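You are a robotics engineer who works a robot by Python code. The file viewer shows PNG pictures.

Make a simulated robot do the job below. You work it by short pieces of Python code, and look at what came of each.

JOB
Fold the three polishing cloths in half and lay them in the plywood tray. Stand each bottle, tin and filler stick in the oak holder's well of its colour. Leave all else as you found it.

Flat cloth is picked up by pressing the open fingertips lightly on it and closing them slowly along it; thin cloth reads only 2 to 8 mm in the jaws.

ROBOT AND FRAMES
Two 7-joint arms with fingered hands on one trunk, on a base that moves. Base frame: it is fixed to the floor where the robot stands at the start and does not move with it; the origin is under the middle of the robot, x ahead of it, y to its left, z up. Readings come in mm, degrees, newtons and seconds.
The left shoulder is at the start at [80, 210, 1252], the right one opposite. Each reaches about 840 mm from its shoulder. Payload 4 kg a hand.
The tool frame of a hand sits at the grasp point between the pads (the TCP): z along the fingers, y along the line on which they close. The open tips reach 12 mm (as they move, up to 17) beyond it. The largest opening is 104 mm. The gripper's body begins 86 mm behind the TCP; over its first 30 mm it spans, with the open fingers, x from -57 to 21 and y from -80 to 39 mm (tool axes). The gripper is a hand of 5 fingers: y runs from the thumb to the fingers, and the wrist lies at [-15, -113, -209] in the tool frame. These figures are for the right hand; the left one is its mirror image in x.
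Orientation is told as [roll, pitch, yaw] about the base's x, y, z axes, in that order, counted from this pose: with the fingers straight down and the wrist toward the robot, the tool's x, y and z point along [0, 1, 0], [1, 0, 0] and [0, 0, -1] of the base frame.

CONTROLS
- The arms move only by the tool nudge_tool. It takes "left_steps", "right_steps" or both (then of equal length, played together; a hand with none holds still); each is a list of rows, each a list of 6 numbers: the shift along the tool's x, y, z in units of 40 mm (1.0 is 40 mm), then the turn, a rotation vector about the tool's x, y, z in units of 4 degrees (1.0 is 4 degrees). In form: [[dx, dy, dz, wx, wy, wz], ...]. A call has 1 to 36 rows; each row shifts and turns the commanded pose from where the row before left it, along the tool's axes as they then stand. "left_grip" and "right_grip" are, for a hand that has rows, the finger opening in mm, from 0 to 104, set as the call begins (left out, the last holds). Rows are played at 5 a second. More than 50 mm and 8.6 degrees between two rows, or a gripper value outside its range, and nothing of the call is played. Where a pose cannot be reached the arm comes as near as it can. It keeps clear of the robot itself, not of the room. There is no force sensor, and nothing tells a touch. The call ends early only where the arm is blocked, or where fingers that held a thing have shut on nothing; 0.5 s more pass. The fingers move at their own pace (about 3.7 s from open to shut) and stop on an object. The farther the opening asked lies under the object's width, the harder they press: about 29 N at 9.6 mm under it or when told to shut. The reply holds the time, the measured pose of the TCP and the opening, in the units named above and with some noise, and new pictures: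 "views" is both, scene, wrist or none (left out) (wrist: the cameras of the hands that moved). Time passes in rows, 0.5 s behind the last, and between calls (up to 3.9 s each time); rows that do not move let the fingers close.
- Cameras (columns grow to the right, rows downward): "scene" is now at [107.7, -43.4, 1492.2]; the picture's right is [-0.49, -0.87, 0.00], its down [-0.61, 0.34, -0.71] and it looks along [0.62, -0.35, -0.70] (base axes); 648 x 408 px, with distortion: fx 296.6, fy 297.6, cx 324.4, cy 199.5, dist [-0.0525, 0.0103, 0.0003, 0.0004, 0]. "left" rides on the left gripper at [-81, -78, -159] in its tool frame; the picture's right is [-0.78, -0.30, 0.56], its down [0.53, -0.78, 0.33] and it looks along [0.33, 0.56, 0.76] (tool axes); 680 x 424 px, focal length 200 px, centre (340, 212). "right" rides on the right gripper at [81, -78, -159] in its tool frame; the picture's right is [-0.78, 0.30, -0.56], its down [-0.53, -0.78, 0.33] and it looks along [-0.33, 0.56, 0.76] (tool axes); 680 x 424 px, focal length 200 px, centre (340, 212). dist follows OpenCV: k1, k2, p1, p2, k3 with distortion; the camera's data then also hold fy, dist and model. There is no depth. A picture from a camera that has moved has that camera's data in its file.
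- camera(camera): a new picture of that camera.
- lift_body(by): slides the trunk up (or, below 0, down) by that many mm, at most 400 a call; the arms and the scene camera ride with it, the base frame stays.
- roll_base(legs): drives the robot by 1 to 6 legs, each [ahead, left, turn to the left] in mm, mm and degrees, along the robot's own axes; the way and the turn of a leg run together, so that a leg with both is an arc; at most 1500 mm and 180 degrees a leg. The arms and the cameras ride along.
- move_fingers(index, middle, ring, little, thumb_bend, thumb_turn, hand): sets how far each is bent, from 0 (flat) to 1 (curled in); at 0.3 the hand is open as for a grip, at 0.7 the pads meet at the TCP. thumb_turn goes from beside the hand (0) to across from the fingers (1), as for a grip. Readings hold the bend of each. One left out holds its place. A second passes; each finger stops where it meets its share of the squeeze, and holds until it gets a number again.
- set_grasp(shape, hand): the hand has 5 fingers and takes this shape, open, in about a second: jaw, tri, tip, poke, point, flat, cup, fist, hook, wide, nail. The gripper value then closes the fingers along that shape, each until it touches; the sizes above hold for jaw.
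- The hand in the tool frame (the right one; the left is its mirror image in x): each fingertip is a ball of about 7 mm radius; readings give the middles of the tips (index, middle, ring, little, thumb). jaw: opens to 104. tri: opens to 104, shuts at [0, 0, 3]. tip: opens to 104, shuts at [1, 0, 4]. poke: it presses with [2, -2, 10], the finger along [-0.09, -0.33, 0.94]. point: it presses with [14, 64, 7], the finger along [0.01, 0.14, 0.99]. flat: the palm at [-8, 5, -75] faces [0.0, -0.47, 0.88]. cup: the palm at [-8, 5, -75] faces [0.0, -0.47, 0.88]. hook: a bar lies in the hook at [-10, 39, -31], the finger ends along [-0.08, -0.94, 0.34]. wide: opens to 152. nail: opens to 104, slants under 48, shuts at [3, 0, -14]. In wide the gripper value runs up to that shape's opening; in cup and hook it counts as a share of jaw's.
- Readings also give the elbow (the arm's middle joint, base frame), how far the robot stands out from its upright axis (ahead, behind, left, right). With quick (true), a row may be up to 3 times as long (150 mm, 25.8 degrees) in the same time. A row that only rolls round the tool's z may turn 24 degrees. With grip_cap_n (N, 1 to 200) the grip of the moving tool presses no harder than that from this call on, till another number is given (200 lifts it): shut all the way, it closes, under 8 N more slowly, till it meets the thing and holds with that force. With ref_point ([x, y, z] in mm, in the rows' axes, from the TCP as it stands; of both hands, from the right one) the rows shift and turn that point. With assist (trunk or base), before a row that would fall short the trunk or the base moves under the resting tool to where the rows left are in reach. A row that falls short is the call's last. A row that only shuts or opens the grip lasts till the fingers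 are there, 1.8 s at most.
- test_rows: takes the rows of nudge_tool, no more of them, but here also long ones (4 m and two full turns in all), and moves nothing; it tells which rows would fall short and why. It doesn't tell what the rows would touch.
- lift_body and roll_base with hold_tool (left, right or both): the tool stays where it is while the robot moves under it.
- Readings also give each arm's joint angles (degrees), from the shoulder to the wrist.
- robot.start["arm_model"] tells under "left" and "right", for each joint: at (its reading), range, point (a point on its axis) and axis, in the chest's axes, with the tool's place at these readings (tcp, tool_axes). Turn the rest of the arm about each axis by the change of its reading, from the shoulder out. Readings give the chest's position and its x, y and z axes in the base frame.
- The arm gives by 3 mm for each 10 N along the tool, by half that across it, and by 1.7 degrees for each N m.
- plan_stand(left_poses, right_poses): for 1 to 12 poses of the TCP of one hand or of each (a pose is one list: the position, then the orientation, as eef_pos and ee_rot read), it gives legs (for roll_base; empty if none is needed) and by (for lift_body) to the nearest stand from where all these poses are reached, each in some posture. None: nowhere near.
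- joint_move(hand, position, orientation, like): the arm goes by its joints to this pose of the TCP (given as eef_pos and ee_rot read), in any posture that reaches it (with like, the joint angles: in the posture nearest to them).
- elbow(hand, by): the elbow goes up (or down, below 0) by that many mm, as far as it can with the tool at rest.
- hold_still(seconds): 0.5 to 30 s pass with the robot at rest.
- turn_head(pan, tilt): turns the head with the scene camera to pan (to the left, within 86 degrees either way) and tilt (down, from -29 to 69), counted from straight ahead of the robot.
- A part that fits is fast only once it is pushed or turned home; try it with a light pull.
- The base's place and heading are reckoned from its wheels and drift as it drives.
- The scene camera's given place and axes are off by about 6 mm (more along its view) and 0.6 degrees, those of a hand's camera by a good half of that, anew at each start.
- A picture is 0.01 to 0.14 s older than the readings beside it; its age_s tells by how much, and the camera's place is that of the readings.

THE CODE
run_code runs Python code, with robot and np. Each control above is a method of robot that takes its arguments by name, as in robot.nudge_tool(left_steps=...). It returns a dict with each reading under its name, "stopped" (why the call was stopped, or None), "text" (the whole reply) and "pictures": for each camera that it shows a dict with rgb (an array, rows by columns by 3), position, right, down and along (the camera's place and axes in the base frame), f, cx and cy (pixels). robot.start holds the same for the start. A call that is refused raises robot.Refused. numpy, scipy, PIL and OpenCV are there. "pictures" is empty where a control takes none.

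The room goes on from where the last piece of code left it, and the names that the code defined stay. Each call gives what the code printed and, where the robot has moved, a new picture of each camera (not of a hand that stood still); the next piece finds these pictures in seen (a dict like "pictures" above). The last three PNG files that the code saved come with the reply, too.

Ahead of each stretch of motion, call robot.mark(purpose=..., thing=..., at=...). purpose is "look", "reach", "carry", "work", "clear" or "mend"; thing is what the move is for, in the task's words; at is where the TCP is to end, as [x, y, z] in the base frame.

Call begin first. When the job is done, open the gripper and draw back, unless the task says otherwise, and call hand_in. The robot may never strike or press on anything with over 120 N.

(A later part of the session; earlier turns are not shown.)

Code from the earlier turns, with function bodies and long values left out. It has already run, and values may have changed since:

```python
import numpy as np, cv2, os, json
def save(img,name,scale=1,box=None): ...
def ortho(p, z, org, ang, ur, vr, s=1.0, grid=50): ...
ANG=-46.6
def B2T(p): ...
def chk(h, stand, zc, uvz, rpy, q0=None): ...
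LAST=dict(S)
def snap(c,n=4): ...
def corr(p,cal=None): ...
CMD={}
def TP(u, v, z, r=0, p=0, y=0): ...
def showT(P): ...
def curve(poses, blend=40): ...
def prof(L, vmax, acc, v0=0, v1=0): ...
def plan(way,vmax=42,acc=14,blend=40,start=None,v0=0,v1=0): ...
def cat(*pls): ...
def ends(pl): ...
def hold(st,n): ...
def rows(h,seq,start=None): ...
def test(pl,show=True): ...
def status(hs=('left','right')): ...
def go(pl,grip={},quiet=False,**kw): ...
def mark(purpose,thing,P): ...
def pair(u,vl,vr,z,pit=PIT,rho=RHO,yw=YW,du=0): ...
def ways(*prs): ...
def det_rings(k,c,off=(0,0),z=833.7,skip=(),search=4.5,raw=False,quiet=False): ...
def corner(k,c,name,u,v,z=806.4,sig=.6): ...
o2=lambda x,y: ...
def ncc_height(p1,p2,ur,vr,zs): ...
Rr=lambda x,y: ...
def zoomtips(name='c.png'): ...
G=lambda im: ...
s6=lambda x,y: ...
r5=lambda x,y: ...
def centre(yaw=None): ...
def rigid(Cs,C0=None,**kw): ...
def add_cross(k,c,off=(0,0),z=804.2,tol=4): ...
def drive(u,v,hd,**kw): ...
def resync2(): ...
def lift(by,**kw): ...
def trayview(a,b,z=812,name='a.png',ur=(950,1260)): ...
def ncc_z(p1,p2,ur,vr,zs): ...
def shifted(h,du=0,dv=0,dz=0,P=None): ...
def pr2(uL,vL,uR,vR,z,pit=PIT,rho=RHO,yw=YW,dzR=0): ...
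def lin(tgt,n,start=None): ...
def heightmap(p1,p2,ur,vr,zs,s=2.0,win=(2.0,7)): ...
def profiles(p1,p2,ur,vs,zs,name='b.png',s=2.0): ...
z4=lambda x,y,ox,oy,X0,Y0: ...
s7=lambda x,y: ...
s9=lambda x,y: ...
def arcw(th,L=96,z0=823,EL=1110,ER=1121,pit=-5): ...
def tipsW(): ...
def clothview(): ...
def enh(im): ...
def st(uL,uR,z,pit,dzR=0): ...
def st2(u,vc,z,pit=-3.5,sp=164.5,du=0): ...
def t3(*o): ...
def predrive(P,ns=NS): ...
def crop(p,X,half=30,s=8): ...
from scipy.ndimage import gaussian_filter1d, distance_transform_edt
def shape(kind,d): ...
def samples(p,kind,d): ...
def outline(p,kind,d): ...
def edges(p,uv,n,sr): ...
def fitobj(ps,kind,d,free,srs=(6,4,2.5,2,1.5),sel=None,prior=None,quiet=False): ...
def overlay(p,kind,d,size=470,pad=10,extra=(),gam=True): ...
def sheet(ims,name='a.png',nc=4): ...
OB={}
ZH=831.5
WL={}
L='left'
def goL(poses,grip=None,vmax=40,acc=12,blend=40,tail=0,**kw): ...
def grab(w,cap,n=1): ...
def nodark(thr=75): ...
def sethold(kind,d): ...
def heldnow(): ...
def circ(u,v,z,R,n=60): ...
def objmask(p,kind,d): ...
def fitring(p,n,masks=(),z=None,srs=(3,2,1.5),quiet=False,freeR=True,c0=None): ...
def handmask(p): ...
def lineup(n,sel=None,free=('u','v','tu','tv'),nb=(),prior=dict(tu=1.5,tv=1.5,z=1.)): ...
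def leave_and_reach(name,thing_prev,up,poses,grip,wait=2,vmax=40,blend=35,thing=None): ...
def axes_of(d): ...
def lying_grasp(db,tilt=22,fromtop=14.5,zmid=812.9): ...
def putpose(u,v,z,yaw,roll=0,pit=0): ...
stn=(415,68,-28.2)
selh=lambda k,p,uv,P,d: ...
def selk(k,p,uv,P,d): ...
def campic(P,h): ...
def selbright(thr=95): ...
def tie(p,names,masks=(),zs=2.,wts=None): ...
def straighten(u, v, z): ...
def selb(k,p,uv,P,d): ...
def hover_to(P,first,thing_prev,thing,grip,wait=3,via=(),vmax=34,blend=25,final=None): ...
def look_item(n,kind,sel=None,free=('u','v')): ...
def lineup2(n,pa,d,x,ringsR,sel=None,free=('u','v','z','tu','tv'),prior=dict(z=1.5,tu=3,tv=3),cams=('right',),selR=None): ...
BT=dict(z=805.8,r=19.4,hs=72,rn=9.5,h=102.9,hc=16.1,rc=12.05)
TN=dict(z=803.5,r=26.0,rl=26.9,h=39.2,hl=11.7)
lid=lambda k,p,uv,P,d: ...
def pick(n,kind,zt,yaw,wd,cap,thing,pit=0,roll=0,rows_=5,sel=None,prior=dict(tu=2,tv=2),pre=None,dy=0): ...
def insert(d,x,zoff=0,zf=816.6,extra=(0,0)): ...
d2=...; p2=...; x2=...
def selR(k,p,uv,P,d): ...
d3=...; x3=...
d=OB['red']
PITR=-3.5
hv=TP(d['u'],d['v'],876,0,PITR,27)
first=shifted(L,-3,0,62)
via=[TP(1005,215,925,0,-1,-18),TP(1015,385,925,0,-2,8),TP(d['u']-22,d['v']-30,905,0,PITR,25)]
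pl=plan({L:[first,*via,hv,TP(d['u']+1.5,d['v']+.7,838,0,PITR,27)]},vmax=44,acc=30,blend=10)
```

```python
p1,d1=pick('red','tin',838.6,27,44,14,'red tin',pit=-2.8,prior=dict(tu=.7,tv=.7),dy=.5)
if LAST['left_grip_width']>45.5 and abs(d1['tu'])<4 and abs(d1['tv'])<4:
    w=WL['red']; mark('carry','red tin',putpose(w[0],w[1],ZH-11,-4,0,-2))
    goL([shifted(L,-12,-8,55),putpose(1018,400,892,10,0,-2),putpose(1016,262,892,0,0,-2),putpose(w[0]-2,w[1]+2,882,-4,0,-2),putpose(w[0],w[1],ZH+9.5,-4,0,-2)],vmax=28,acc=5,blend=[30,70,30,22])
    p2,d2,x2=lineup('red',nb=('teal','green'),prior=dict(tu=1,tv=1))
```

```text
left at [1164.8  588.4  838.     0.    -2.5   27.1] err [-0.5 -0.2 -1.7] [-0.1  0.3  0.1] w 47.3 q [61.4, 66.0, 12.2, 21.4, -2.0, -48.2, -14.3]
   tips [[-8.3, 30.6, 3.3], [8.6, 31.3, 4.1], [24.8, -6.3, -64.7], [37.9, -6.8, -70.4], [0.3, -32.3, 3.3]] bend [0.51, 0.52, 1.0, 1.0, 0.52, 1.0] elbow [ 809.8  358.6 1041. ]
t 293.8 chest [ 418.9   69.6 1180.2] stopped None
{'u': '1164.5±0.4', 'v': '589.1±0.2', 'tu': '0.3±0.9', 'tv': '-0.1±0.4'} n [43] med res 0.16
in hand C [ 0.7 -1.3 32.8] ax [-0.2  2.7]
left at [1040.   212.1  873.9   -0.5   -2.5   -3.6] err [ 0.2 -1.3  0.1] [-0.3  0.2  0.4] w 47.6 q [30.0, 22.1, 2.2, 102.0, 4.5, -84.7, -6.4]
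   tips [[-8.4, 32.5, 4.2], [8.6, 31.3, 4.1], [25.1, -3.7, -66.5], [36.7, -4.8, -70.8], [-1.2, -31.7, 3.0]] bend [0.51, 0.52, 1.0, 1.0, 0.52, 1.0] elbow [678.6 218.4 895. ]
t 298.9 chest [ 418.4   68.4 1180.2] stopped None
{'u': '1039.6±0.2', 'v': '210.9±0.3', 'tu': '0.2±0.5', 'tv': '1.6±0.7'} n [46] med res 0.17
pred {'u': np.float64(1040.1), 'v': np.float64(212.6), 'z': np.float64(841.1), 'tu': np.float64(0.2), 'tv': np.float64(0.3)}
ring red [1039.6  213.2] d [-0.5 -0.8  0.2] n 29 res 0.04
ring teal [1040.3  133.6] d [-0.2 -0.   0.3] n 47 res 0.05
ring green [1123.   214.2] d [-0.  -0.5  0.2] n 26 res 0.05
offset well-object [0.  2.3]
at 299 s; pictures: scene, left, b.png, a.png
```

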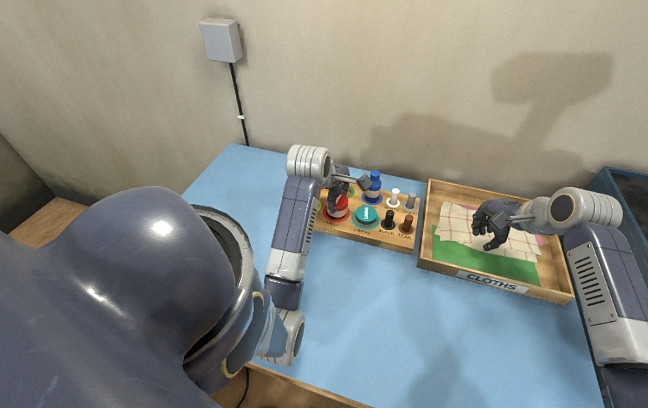

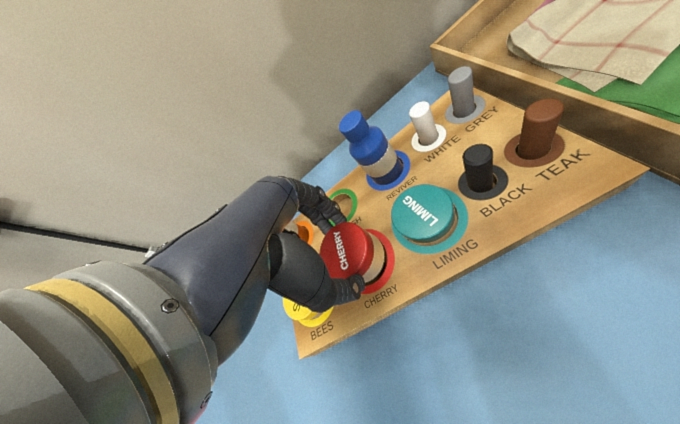

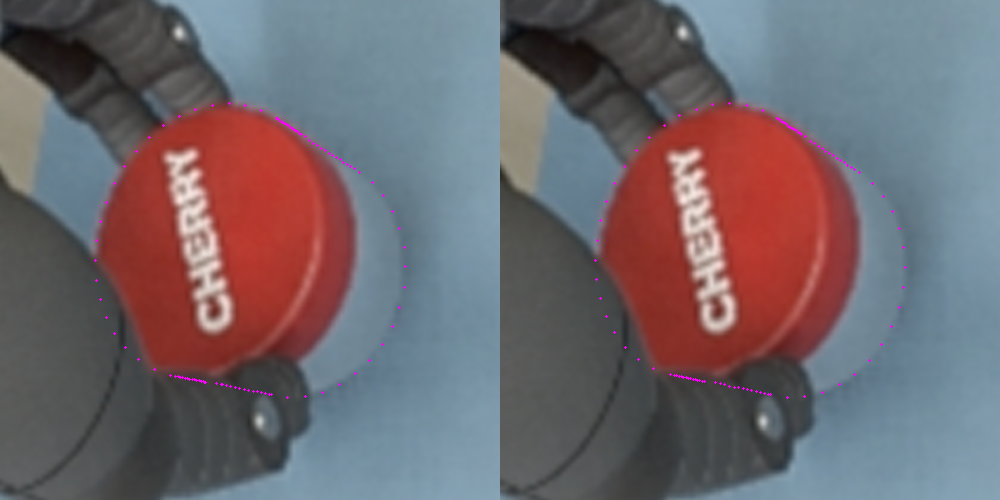

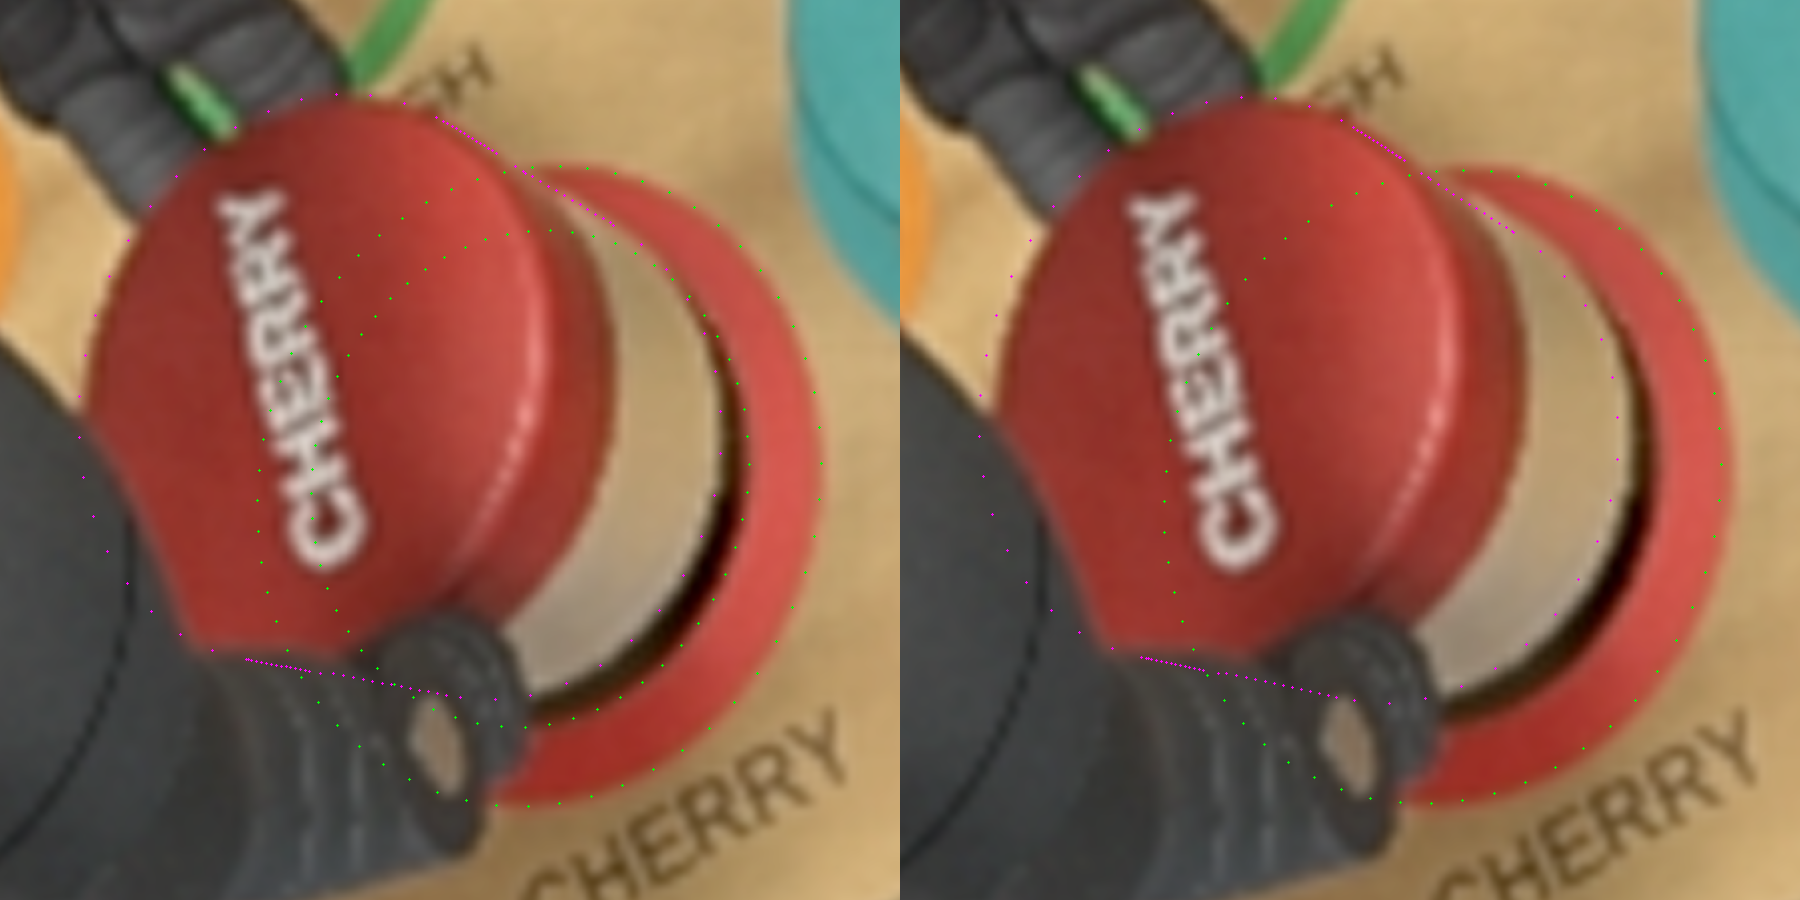

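```python
sethold('tin',d2)
p3=insert(d2,x2,zoff=3.7,extra=(0,-.2))
```

```text
in hand C [-1.  -1.8 32.8] ax [1.1 2.6]
left at [1040.   214.2  853.    -0.4   -2.5   -3.6] err [ 0.2 -1.4 -0. ] [-0.2  0.2  0.4] w 46.9 q [30.1, 19.7, 2.5, 100.4, 4.8, -80.8, -7.1]
   tips [[-9.1, 31.5, 3.4], [8.6, 31.3, 4.1], [25.1, -3.7, -66.5], [36.7, -4.8, -70.8], [-1.0, -30.9, 2.9]] bend [0.51, 0.51, 1.0, 1.0, 0.52, 1.0] elbow [667.3 218.1 891. ]
t 300.8 chest [ 418.4   68.4 1180.2] stopped None
change of error [-0.  -0.1 -0.1]
pred {'u': 1039.6, 'v': 213.0, 'z': 820.2, 'tu': 0.2, 'tv': 1.5}
at 301 s; pictures: scene, left, a.png
```

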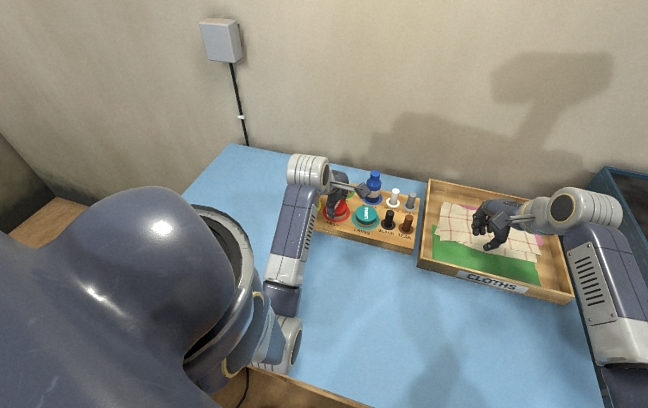

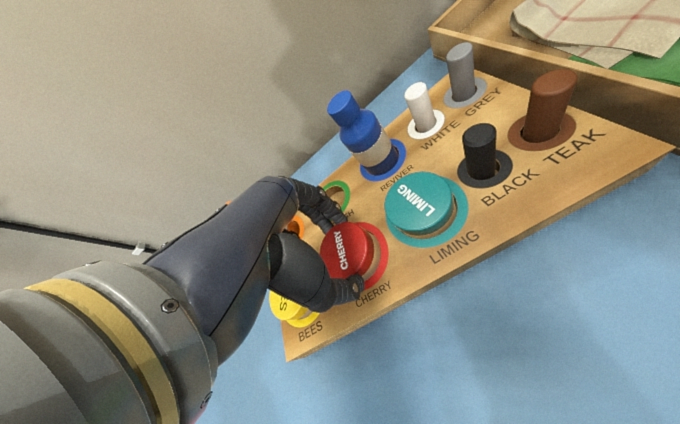

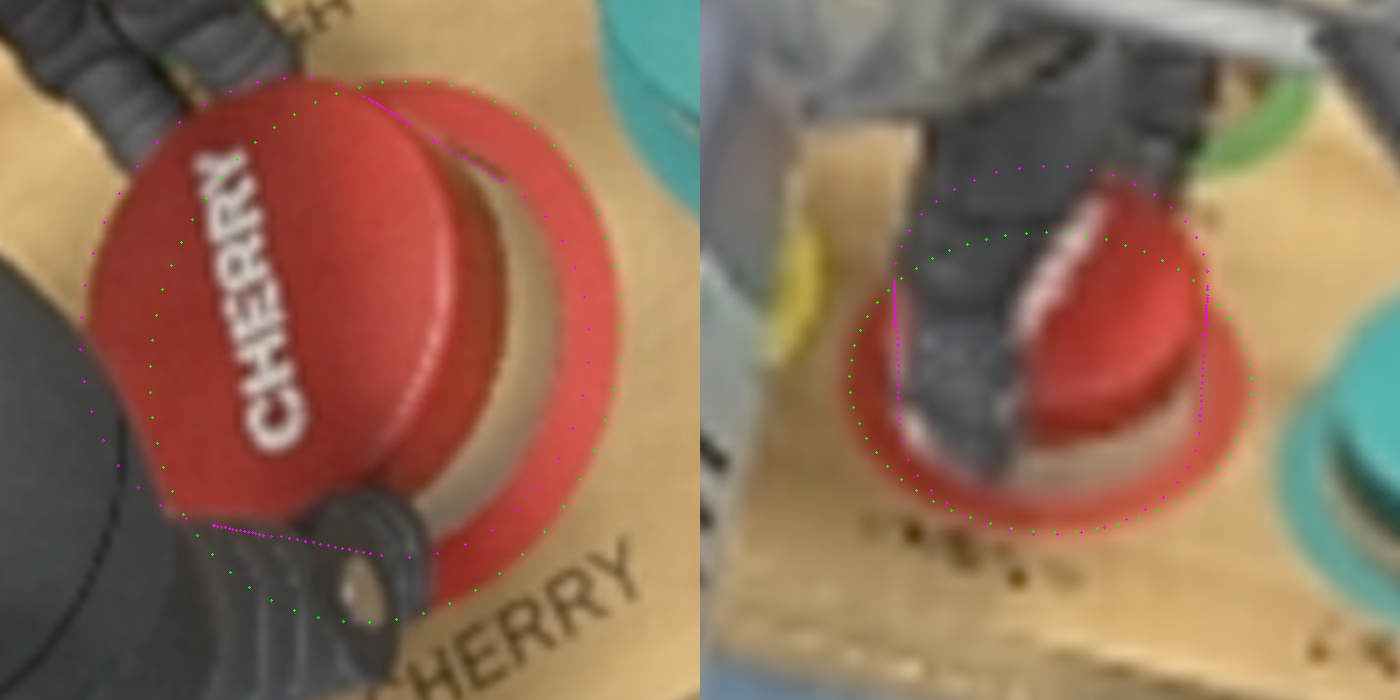

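```python
OB['green']=dict(BT,u=695,v=623.7); d=OB['green']
for z in(903,950,975): print(z,chk(L,stn,1181,(d['u'],d['v'],z),(0,-2,56),[80,20,20,110,0,-100,-20]))
hv=TP(d['u'],d['v'],952,0,-2,56); first=shifted(L,-3,0,62); via=[TP(880,400,955,0,-2,22),TP(d['u']+35,d['v']-45,962,0,-2,50)]
back=[TP(d['u'],d['v'],903,0,-2,56),TP(d['u']+8,d['v']-10,950,0,-2,54),TP(900,400,985,0,-2,22),TP(1040,225,995,0,-2,0),TP(1123,214,990,0,-2,-4),TP(1123,214,918,0,-2,-4)]
pl=plan({L:[first,*via,hv]+back},vmax=100,acc=100,blend=5)
if test(pl):
    hover_to(hv,first,'red tin','green bottle',66,wait=3,via=via,blend=[25,90,30],vmax=32,final=TP(d['u'],d['v'],903))
    p0,im=look_item('green','bottle'); ps=snap('scene',5)
    sheet([im,cv2.resize(G(ps['rgb'][150:270,290:410]),(700,700),interpolation=cv2.INTER_CUBIC)])
```

```text
903 (array([ 72.5,  33.1,  51.2, 107. ,  -0.5, -97.9, -41.8]), np.float64(0.0), np.float64(0.0), array([704.2, 312.8, 922.7]))
950 (array([  72.7,   43.2,   51.7,  108.7,   -8.5, -105.7,  -45.6]), np.float64(0.0), np.float64(0.0), array([734.7, 343.5, 953.8]))
975 (array([  71.9,   49.8,   53.1,  108.9,  -14.6, -108.9,  -49. ]), np.float64(0.0), np.float64(0.0), array([754.8, 358.5, 978.2]))
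15 rows: every row is in reach
left at [694.5 621.9 950.8   0.   -1.9  56.1] err [-0.5 -1.8 -1.2] [-0.1  0.1  0.1] w 66.3 q [86.7, 35.6, 33.0, 109.0, 3.3, -107.1, -33.9]
   tips [[-9.1, 40.2, 4.1], [8.8, 39.9, 4.0], [24.9, -6.5, -55.2], [35.9, -8.0, -62.2], [-0.3, -41.5, 2.4]] bend [0.44, 0.45, 0.95, 0.96, 0.44, 0.99] elbow [677.8 348.6 927. ]
t 307.3 chest [ 417.6   69.5 1180.3] stopped None
{'u': '695.8±0.1', 'v': '624.3±0.3'} n [102] med res 0.23
was 695 623.7
at 307 s; pictures: scene, left, a.png
```

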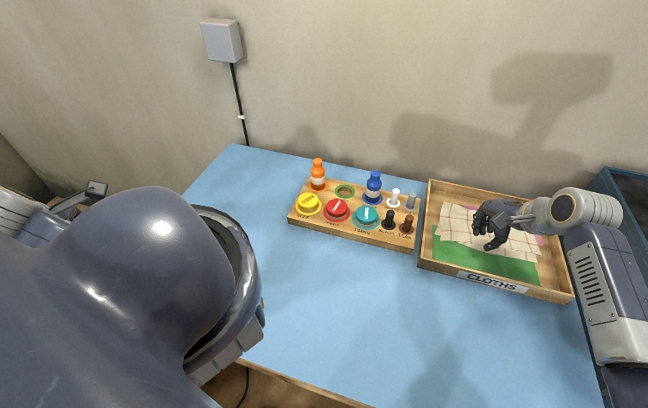

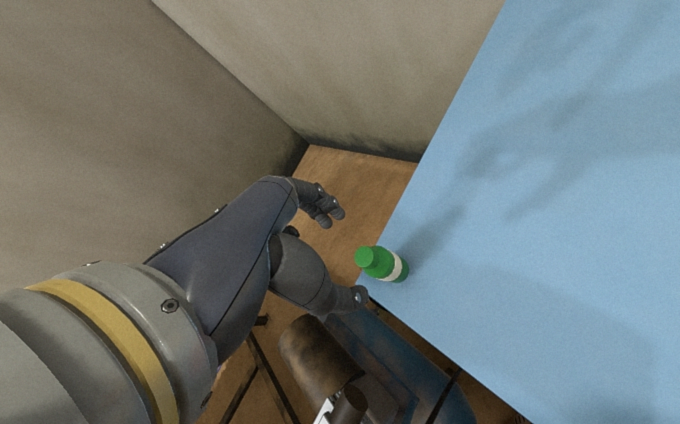

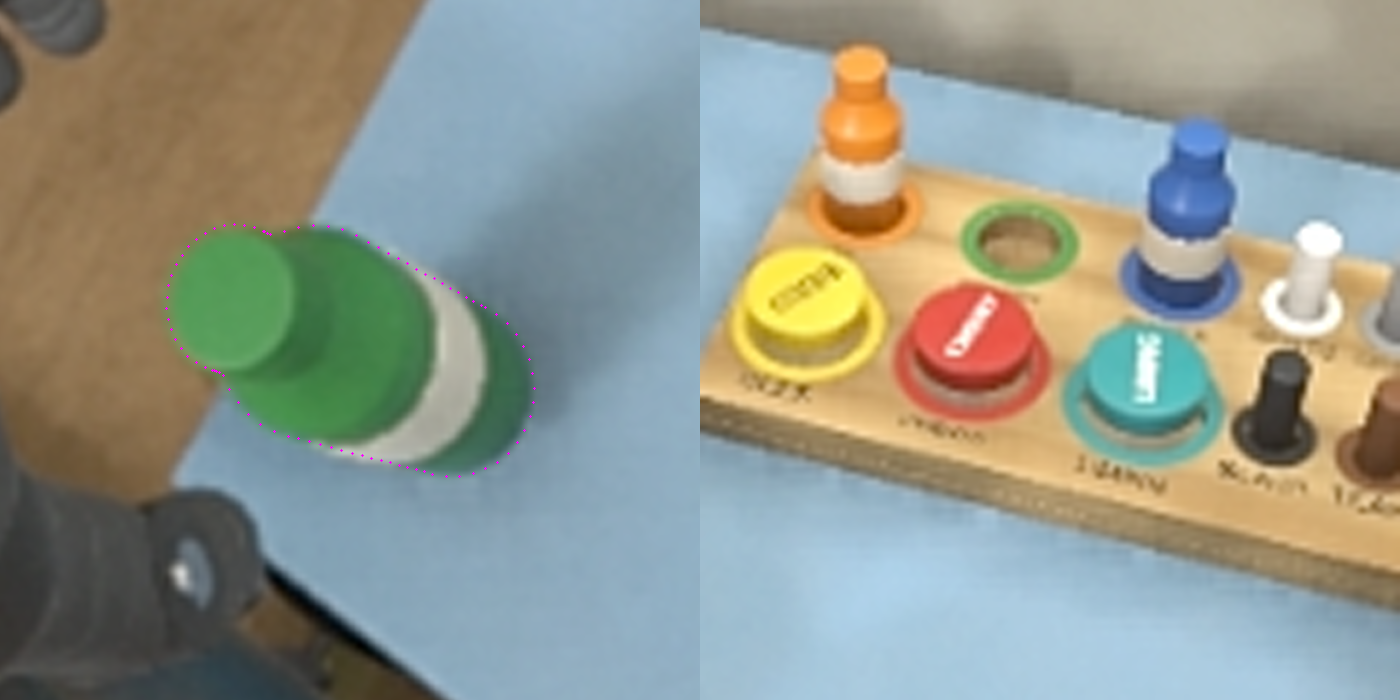

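```python
p1,d1=pick('green','bottle',903.3,55,14,14,'green bottle',pit=-2,pre=38,dy=.8)
if LAST['left_grip_width']>14.5 and abs(d1['tu'])<4 and abs(d1['tv'])<4:
    w=WL['green']; mark('carry','green bottle',putpose(w[0],w[1],ZH-11,-4,0,-2))
    goL([shifted(L,7,-9,48),putpose(1000,235,900,2,0,-2),putpose(w[0]-1,w[1],896,-4,0,-2),putpose(w[0],w[1],ZH+10,-4,0,-2)],vmax=30,acc=5,blend=[28,70,26])
    p2,d2,x2=lineup('green',nb=('teal',))
```

```text
left at [696.3 624.8 903.3   0.2  -1.7  55.1] err [-0.2 -1.2 -0.7] [-0.1  0.3  0.1] w 19.0 q [84.8, 28.4, 35.1, 106.4, 6.8, -98.4, -35.0]
   tips [[-7.6, 15.8, 3.5], [9.5, 14.9, 2.4], [25.1, -6.8, -63.3], [35.7, -6.6, -69.6], [-0.3, -16.7, 1.9]] bend [0.63, 0.64, 1.0, 1.0, 0.62, 1.0] elbow [664.6 317.1 909. ]
t 311.2 chest [ 417.5   69.4 1180.3] stopped None
{'u': '695.4±0.2', 'v': '625.0±0.2', 'tu': '0.5±0.2', 'tv': '-0.6±0.4'} n [61] med res 0.17
in hand C [ 0.5 -3.3 97.4] ax [-0.6  1.4]
left at [1124.5  214.6  938.9   -0.7   -1.4   -3.7] err [ 0.7 -0.4 -0.1] [-0.1  0.1  0.3] w 19.0 q [50.9, 47.3, -29.8, 83.6, 20.4, -85.7, 8.8]
   tips [[-8.4, 14.5, 2.8], [8.7, 15.2, 3.7], [25.2, -4.6, -65.2], [37.5, -5.7, -71.3], [-0.2, -17.3, 2.1]] bend [0.64, 0.64, 1.0, 1.0, 0.62, 1.0] elbow [773.8 306.  965. ]
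t 317.4 chest [ 418.8   68.7 1180.9] stopped None
{'u': '1123.1±0.2', 'v': '212.0±0.3', 'tu': '-0.1±0.4', 'tv': '1.2±0.3'} n [61] med res 0.18
pred {'u': np.float64(1123.6), 'v': np.float64(214.0), 'z': np.float64(841.4), 'tu': np.float64(0.1), 'tv': np.float64(0.1)}
ring green [1122.9  214. ] d [-0.  -0.7  0.4] n 38 res 0.04
ring teal [1040.7  133.4] d [ 0.3 -0.2  0.4] n 60 res 0.06
offset well-object [-0.2  2.1]
at 317 s; pictures: scene, left, b.png, a.png
```

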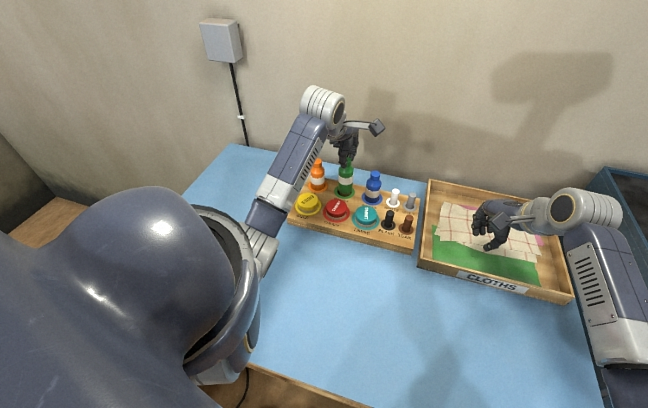

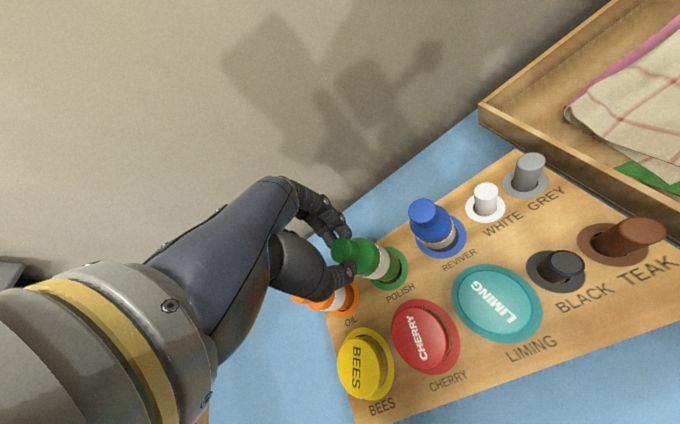

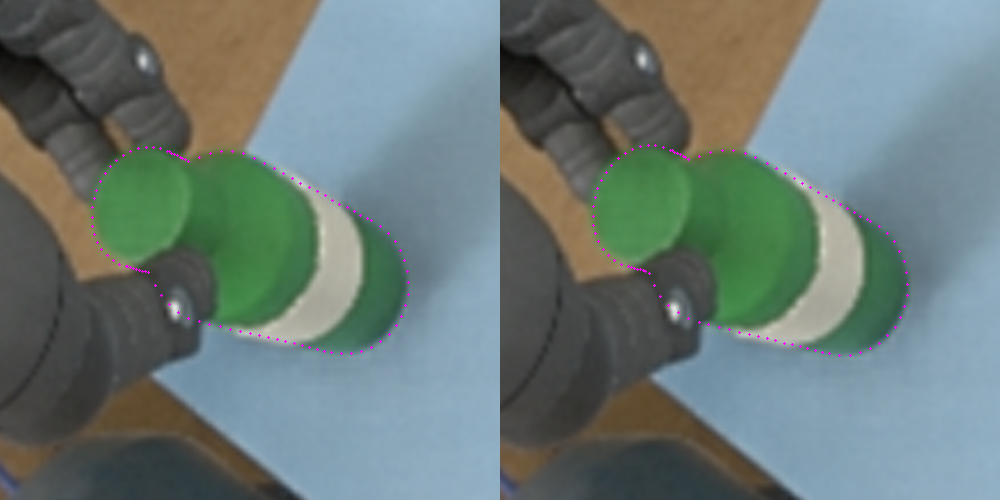

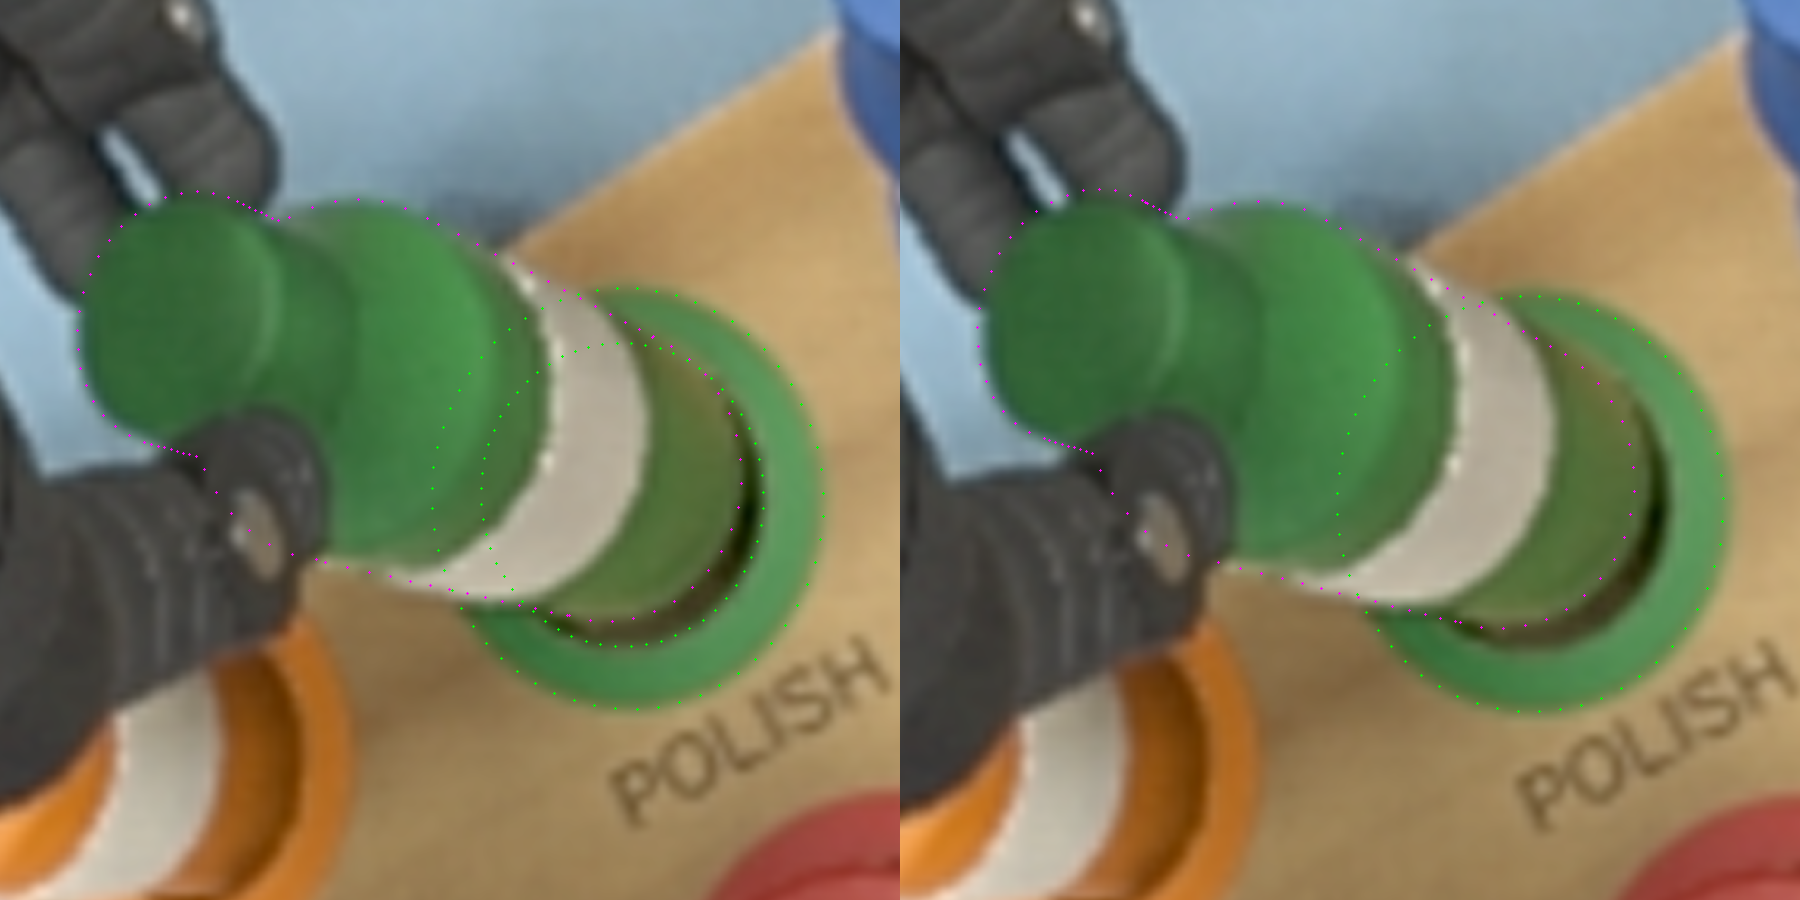

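```python
sethold('bottle',d2)
p3=insert(d2,x2,zoff=4.3,extra=(0,-.1))
pb=snap('right',6); ps=snap('scene',8)
save(G(pb['rgb']),'b.png',3.2,(170,100,480,424))
x=ortho(corr(ps),818,(0,0),ANG,(940,1270),(-360,10),3,50); save(G(x),'c.png')
```

```text
in hand C [-1.6 -3.7 97.5] ax [0.5 1.2]
left at [1124.2  216.   918.1   -0.8   -1.4   -3.7] err [ 0.6 -1.  -0.4] [-0.2  0.1  0.3] w 19.0 q [51.3, 44.7, -30.1, 83.0, 19.5, -82.8, 8.0]
   tips [[-8.4, 14.5, 2.8], [8.7, 15.2, 3.7], [25.2, -4.6, -65.2], [37.5, -5.7, -71.3], [-0.2, -17.3, 2.1]] bend [0.64, 0.64, 1.0, 1.0, 0.62, 1.0] elbow [763.3 303.6 956. ]
t 319.3 chest [ 418.9   68.6 1180.9] stopped None
change of error [-0.2 -0.6 -0.3]
pred {'u': 1122.8, 'v': 213.2, 'z': 820.6, 'tu': -0.1, 'tv': 1.3}
at 319 s; pictures: scene, left, a.png, b.png, c.png
```

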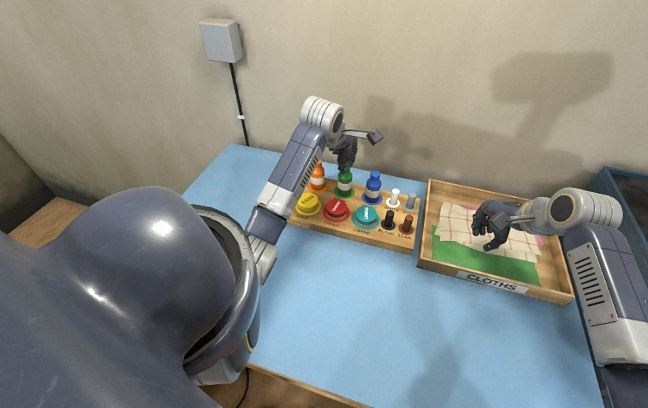

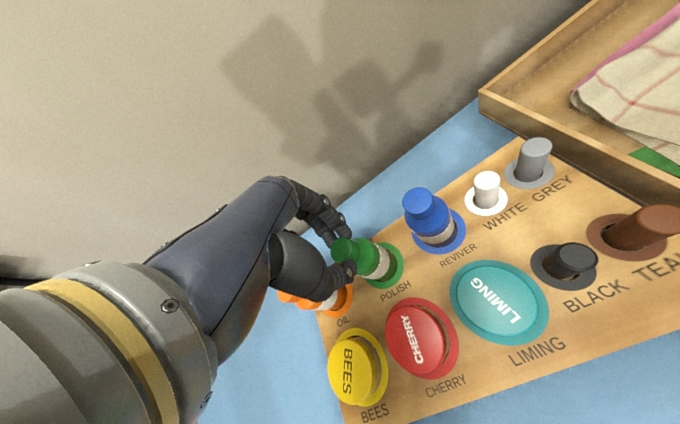

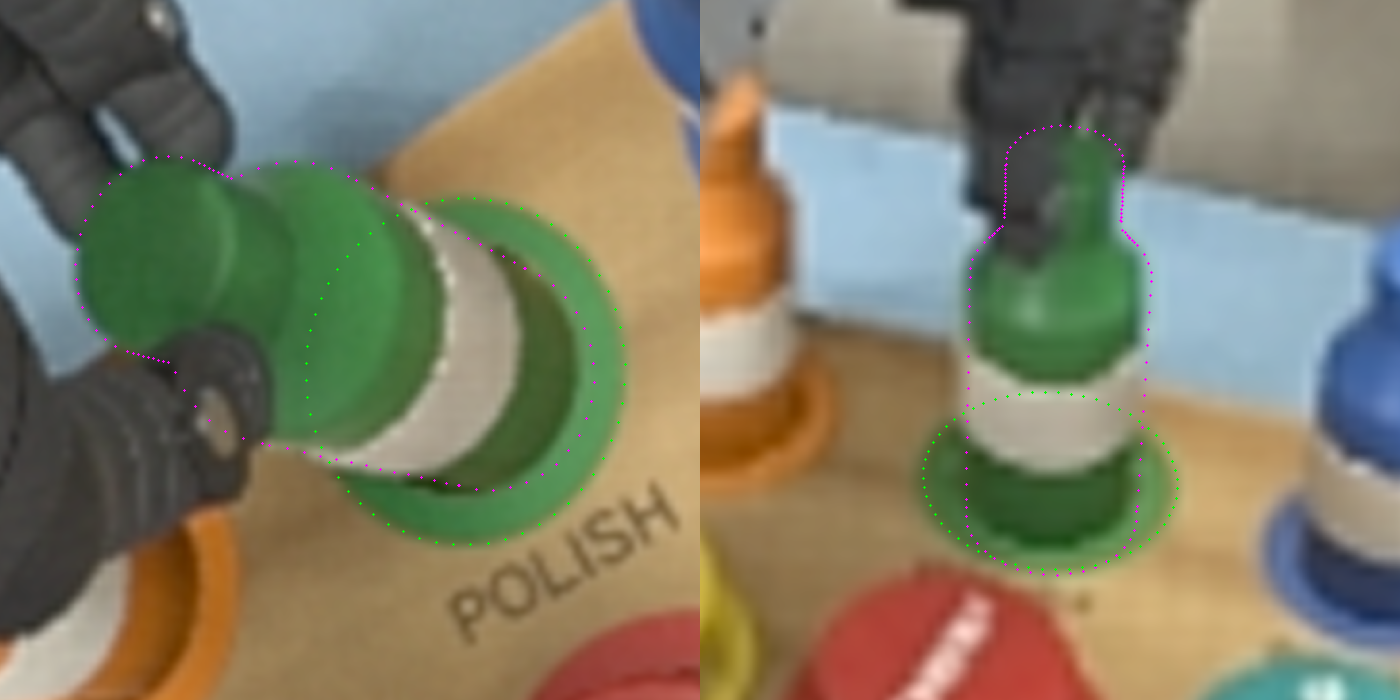

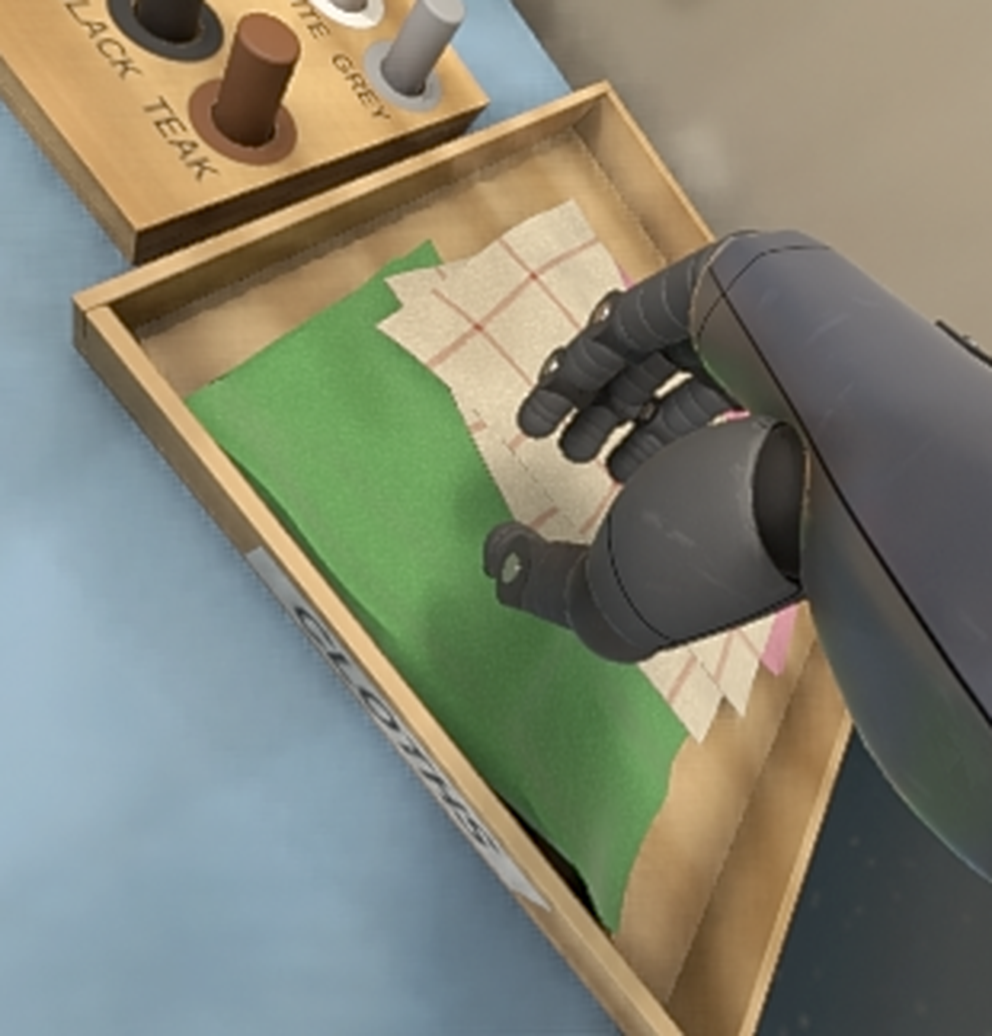

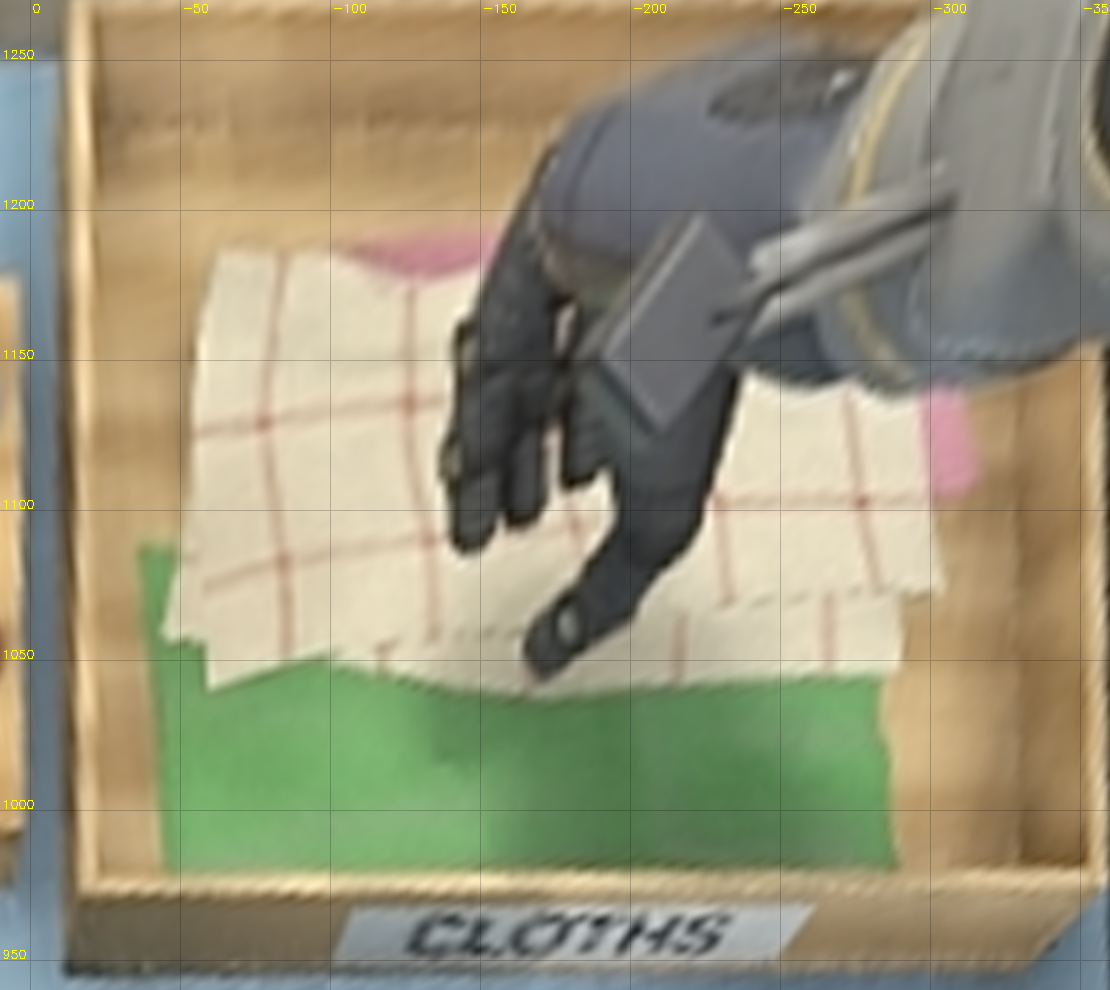

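```python
status()
print(CMD)
```

```text
left at [1124.2  216.   918.1   -0.8   -1.4   -3.7] err [ 0.6 -1.  -0.4] [-0.2  0.1  0.3] w 19.0 q [51.3, 44.7, -30.1, 83.0, 19.5, -82.8, 8.0]
   tips [[-8.4, 14.5, 2.8], [8.7, 15.2, 3.7], [25.2, -4.6, -65.2], [37.5, -5.7, -71.3], [-0.2, -17.3, 2.1]] bend [0.64, 0.64, 1.0, 1.0, 0.62, 1.0] elbow [763.3 303.6 956. ]
right at [1010.4 -134.   894.6    0.     0.2   24.7] err [ 0.4  1.  -0.4] [-0.1  0.2 -0.3] w 27.5 q [-8.1, 62.9, -40.9, 48.3, 46.1, -65.7, -16.0]
   tips [[6.0, 20.1, 3.5], [-11.0, 21.2, 3.6], [-26.8, 20.6, 0.2], [-42.6, 23.2, -13.2], [-0.7, -20.4, 3.4]] bend [0.6, 0.6, 0.6, 0.6, 0.59, 1.0] elbow [ 625.4 -255.6 1031.1]
t 319.3 chest [ 418.9   68.6 1180.9] stopped None
{'left': (array([ 929.7, -667.3,  918.5]), array([[ 0.8,  0.6,  0. ],
       [ 0.6, -0.8, -0. ],
       [-0. ,  0. , -1. ]])), 'right': (array([ 595.9, -826.6,  895. ]), array([[ 0.4,  0.9, -0. ],
       [ 0.9, -0.4, -0. ],
       [-0. ,  0. , -1. ]]))}
at 319 s; pictures: none, as the robot has not moved
```

```python
up=shifted('left',0,0,60)
endL=TP(900,232,975,0,0,0)
endR=TP(800,-220,955,0,0,0)
st=dict(CMD)
p1=plan({'left':[shifted('left',0,0,75),endL],'right':[shifted('right',-20,-8,45),endR]},vmax=30,acc=7,blend=25)
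pl=cat(hold(st,3),p1)
for a,b in zip(pl['left'],pl['right']): print(np.round(B2T(a[0])) if 'B2T' in globals() else np.round(a[0]), np.round(B2T(b[0])) if 'B2T' in globals() else np.round(b[0]))
test(pl)
s=robot.camera(camera='scene')['pictures']['scene']
from PIL import Image
Image.fromarray(s['rgb']).resize((1296,816),Image.LANCZOS).save('pre.png')
print(WL)
```

```text
[1124.  217.  918.] [1010. -135.  895.]
[1124.  217.  918.] [1010. -135.  895.]
[1124.  217.  918.] [1010. -135.  895.]
[1124.  217.  923.] [1008. -136.  899.]
[1124.  217.  934.] [1004. -137.  907.]
[1124.  217.  952.] [ 998. -140.  921.]
[1123.  217.  976.] [ 985. -145.  936.]
[1102.  219.  992.] [ 962. -154.  942.]
[1073.  220.  989.] [ 939. -164.  944.]
[1044.  222.  987.] [ 916. -173.  946.]
[1015.  224.  985.] [ 893. -182.  948.]
[986. 226. 982.] [ 870. -192.  950.]
[958. 228. 980.] [ 846. -201.  951.]
[933. 230. 978.] [ 827. -209.  953.]
[916. 231. 976.] [ 813. -215.  954.]
[905. 232. 975.] [ 804. -218.  955.]
[900. 232. 975.] [ 800. -220.  955.]
17 rows: every row is in reach
{'orange': [1122.3288, 294.45696, 28.5], 'green': [np.float64(1122.9716898063282), np.float64(214.68864978520153), 28.476], 'blue': [np.float64(1123.6735506731434), np.float64(134.397387199885), 28.476], 'white': [np.float64(1124.0701575156215), np.float64(75.21549836899017), 18.6111], 'grey': [np.float64(1124.5961496148955), np.float64(29.30389541366735), 18.6111], 'yellow': [np.float64(1039.4905490796975), np.float64(293.6650684922697), 35.595], 'red': [np.float64(1040.0862265498918), np.float64(213.98790416616362), 35.595], 'teal': [np.float64(1040.4812275067168), np.float64(133.6184738409178), 35.595], 'black': [np.float64(1041.135467879749), np.float64(74.30149451728454), 18.6111], 'brown': [np.float64(1041.5594701255595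), np.float64(28.478920677535704), 18.6111]}
at 319 s; pictures: scene, pre.png
```

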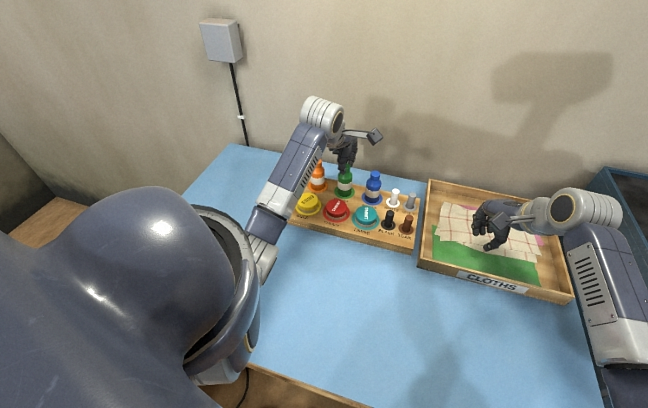

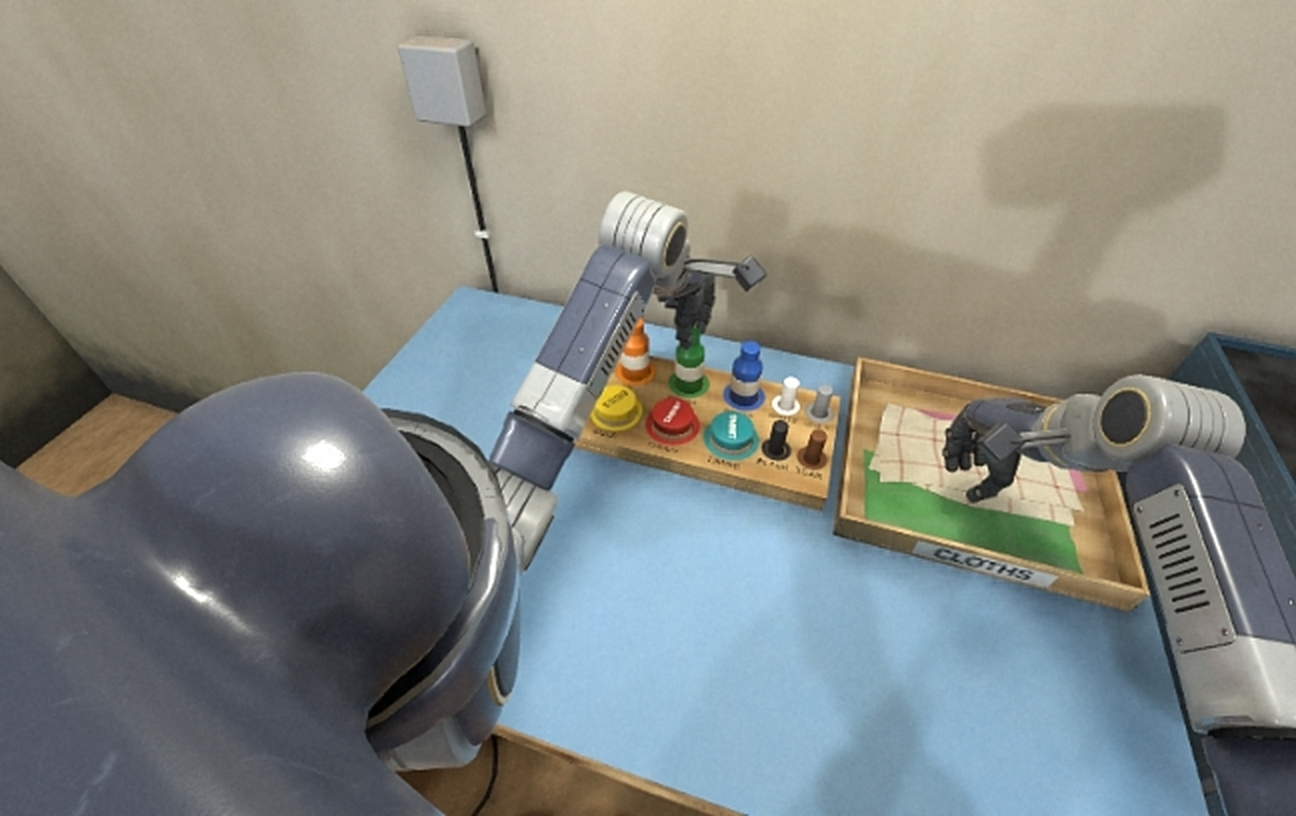

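```python
mark('clear','green bottle',endL)
r=go(pl,{'left':58,'right':60})
S=snap('scene',5)
save(S['rgb'],'fin.png',2)
save(S['rgb'],'fin_zoom.png',4,(270,140,600,320))
```

```text
left at [900.3 231.2 975.1  -0.3   0.1  -0.2] err [ 0.3 -0.8  0.1] [-0.3  0.1 -0.2] w 56.8 q [76.6, 32.9, -43.8, 132.9, 26.1, -115.2, 18.3]
   tips [[-9.4, 35.8, 4.1], [9.3, 36.2, 3.9], [25.2, -6.9, -55.8], [36.0, -7.5, -61.8], [0.1, -36.5, 2.8]] bend [0.48, 0.48, 0.95, 0.96, 0.49, 1.0] elbow [673.9 338.6 921. ]
right at [ 799.6 -220.7  954.1   -0.2   -0.2    0.1] err [-0.4 -0.7 -0.9] [-0.2 -0.2  0.1] w 57.8 q [23.0, 40.8, -45.5, 110.7, 30.0, -97.9, 12.1]
   tips [[5.7, 36.9, 4.0], [-10.8, 37.2, 4.7], [-26.7, 37.0, 0.5], [-43.8, 38.5, -12.2], [-0.1, -38.3, 2.9]] bend [0.47, 0.47, 0.47, 0.47, 0.5, 1.0] elbow [ 491.  -307.4  944. ]
t 325.1 chest [ 417.1   68.4 1180.4] stopped None
at 325 s; pictures: scene, right, left, fin.png, fin_zoom.png
```

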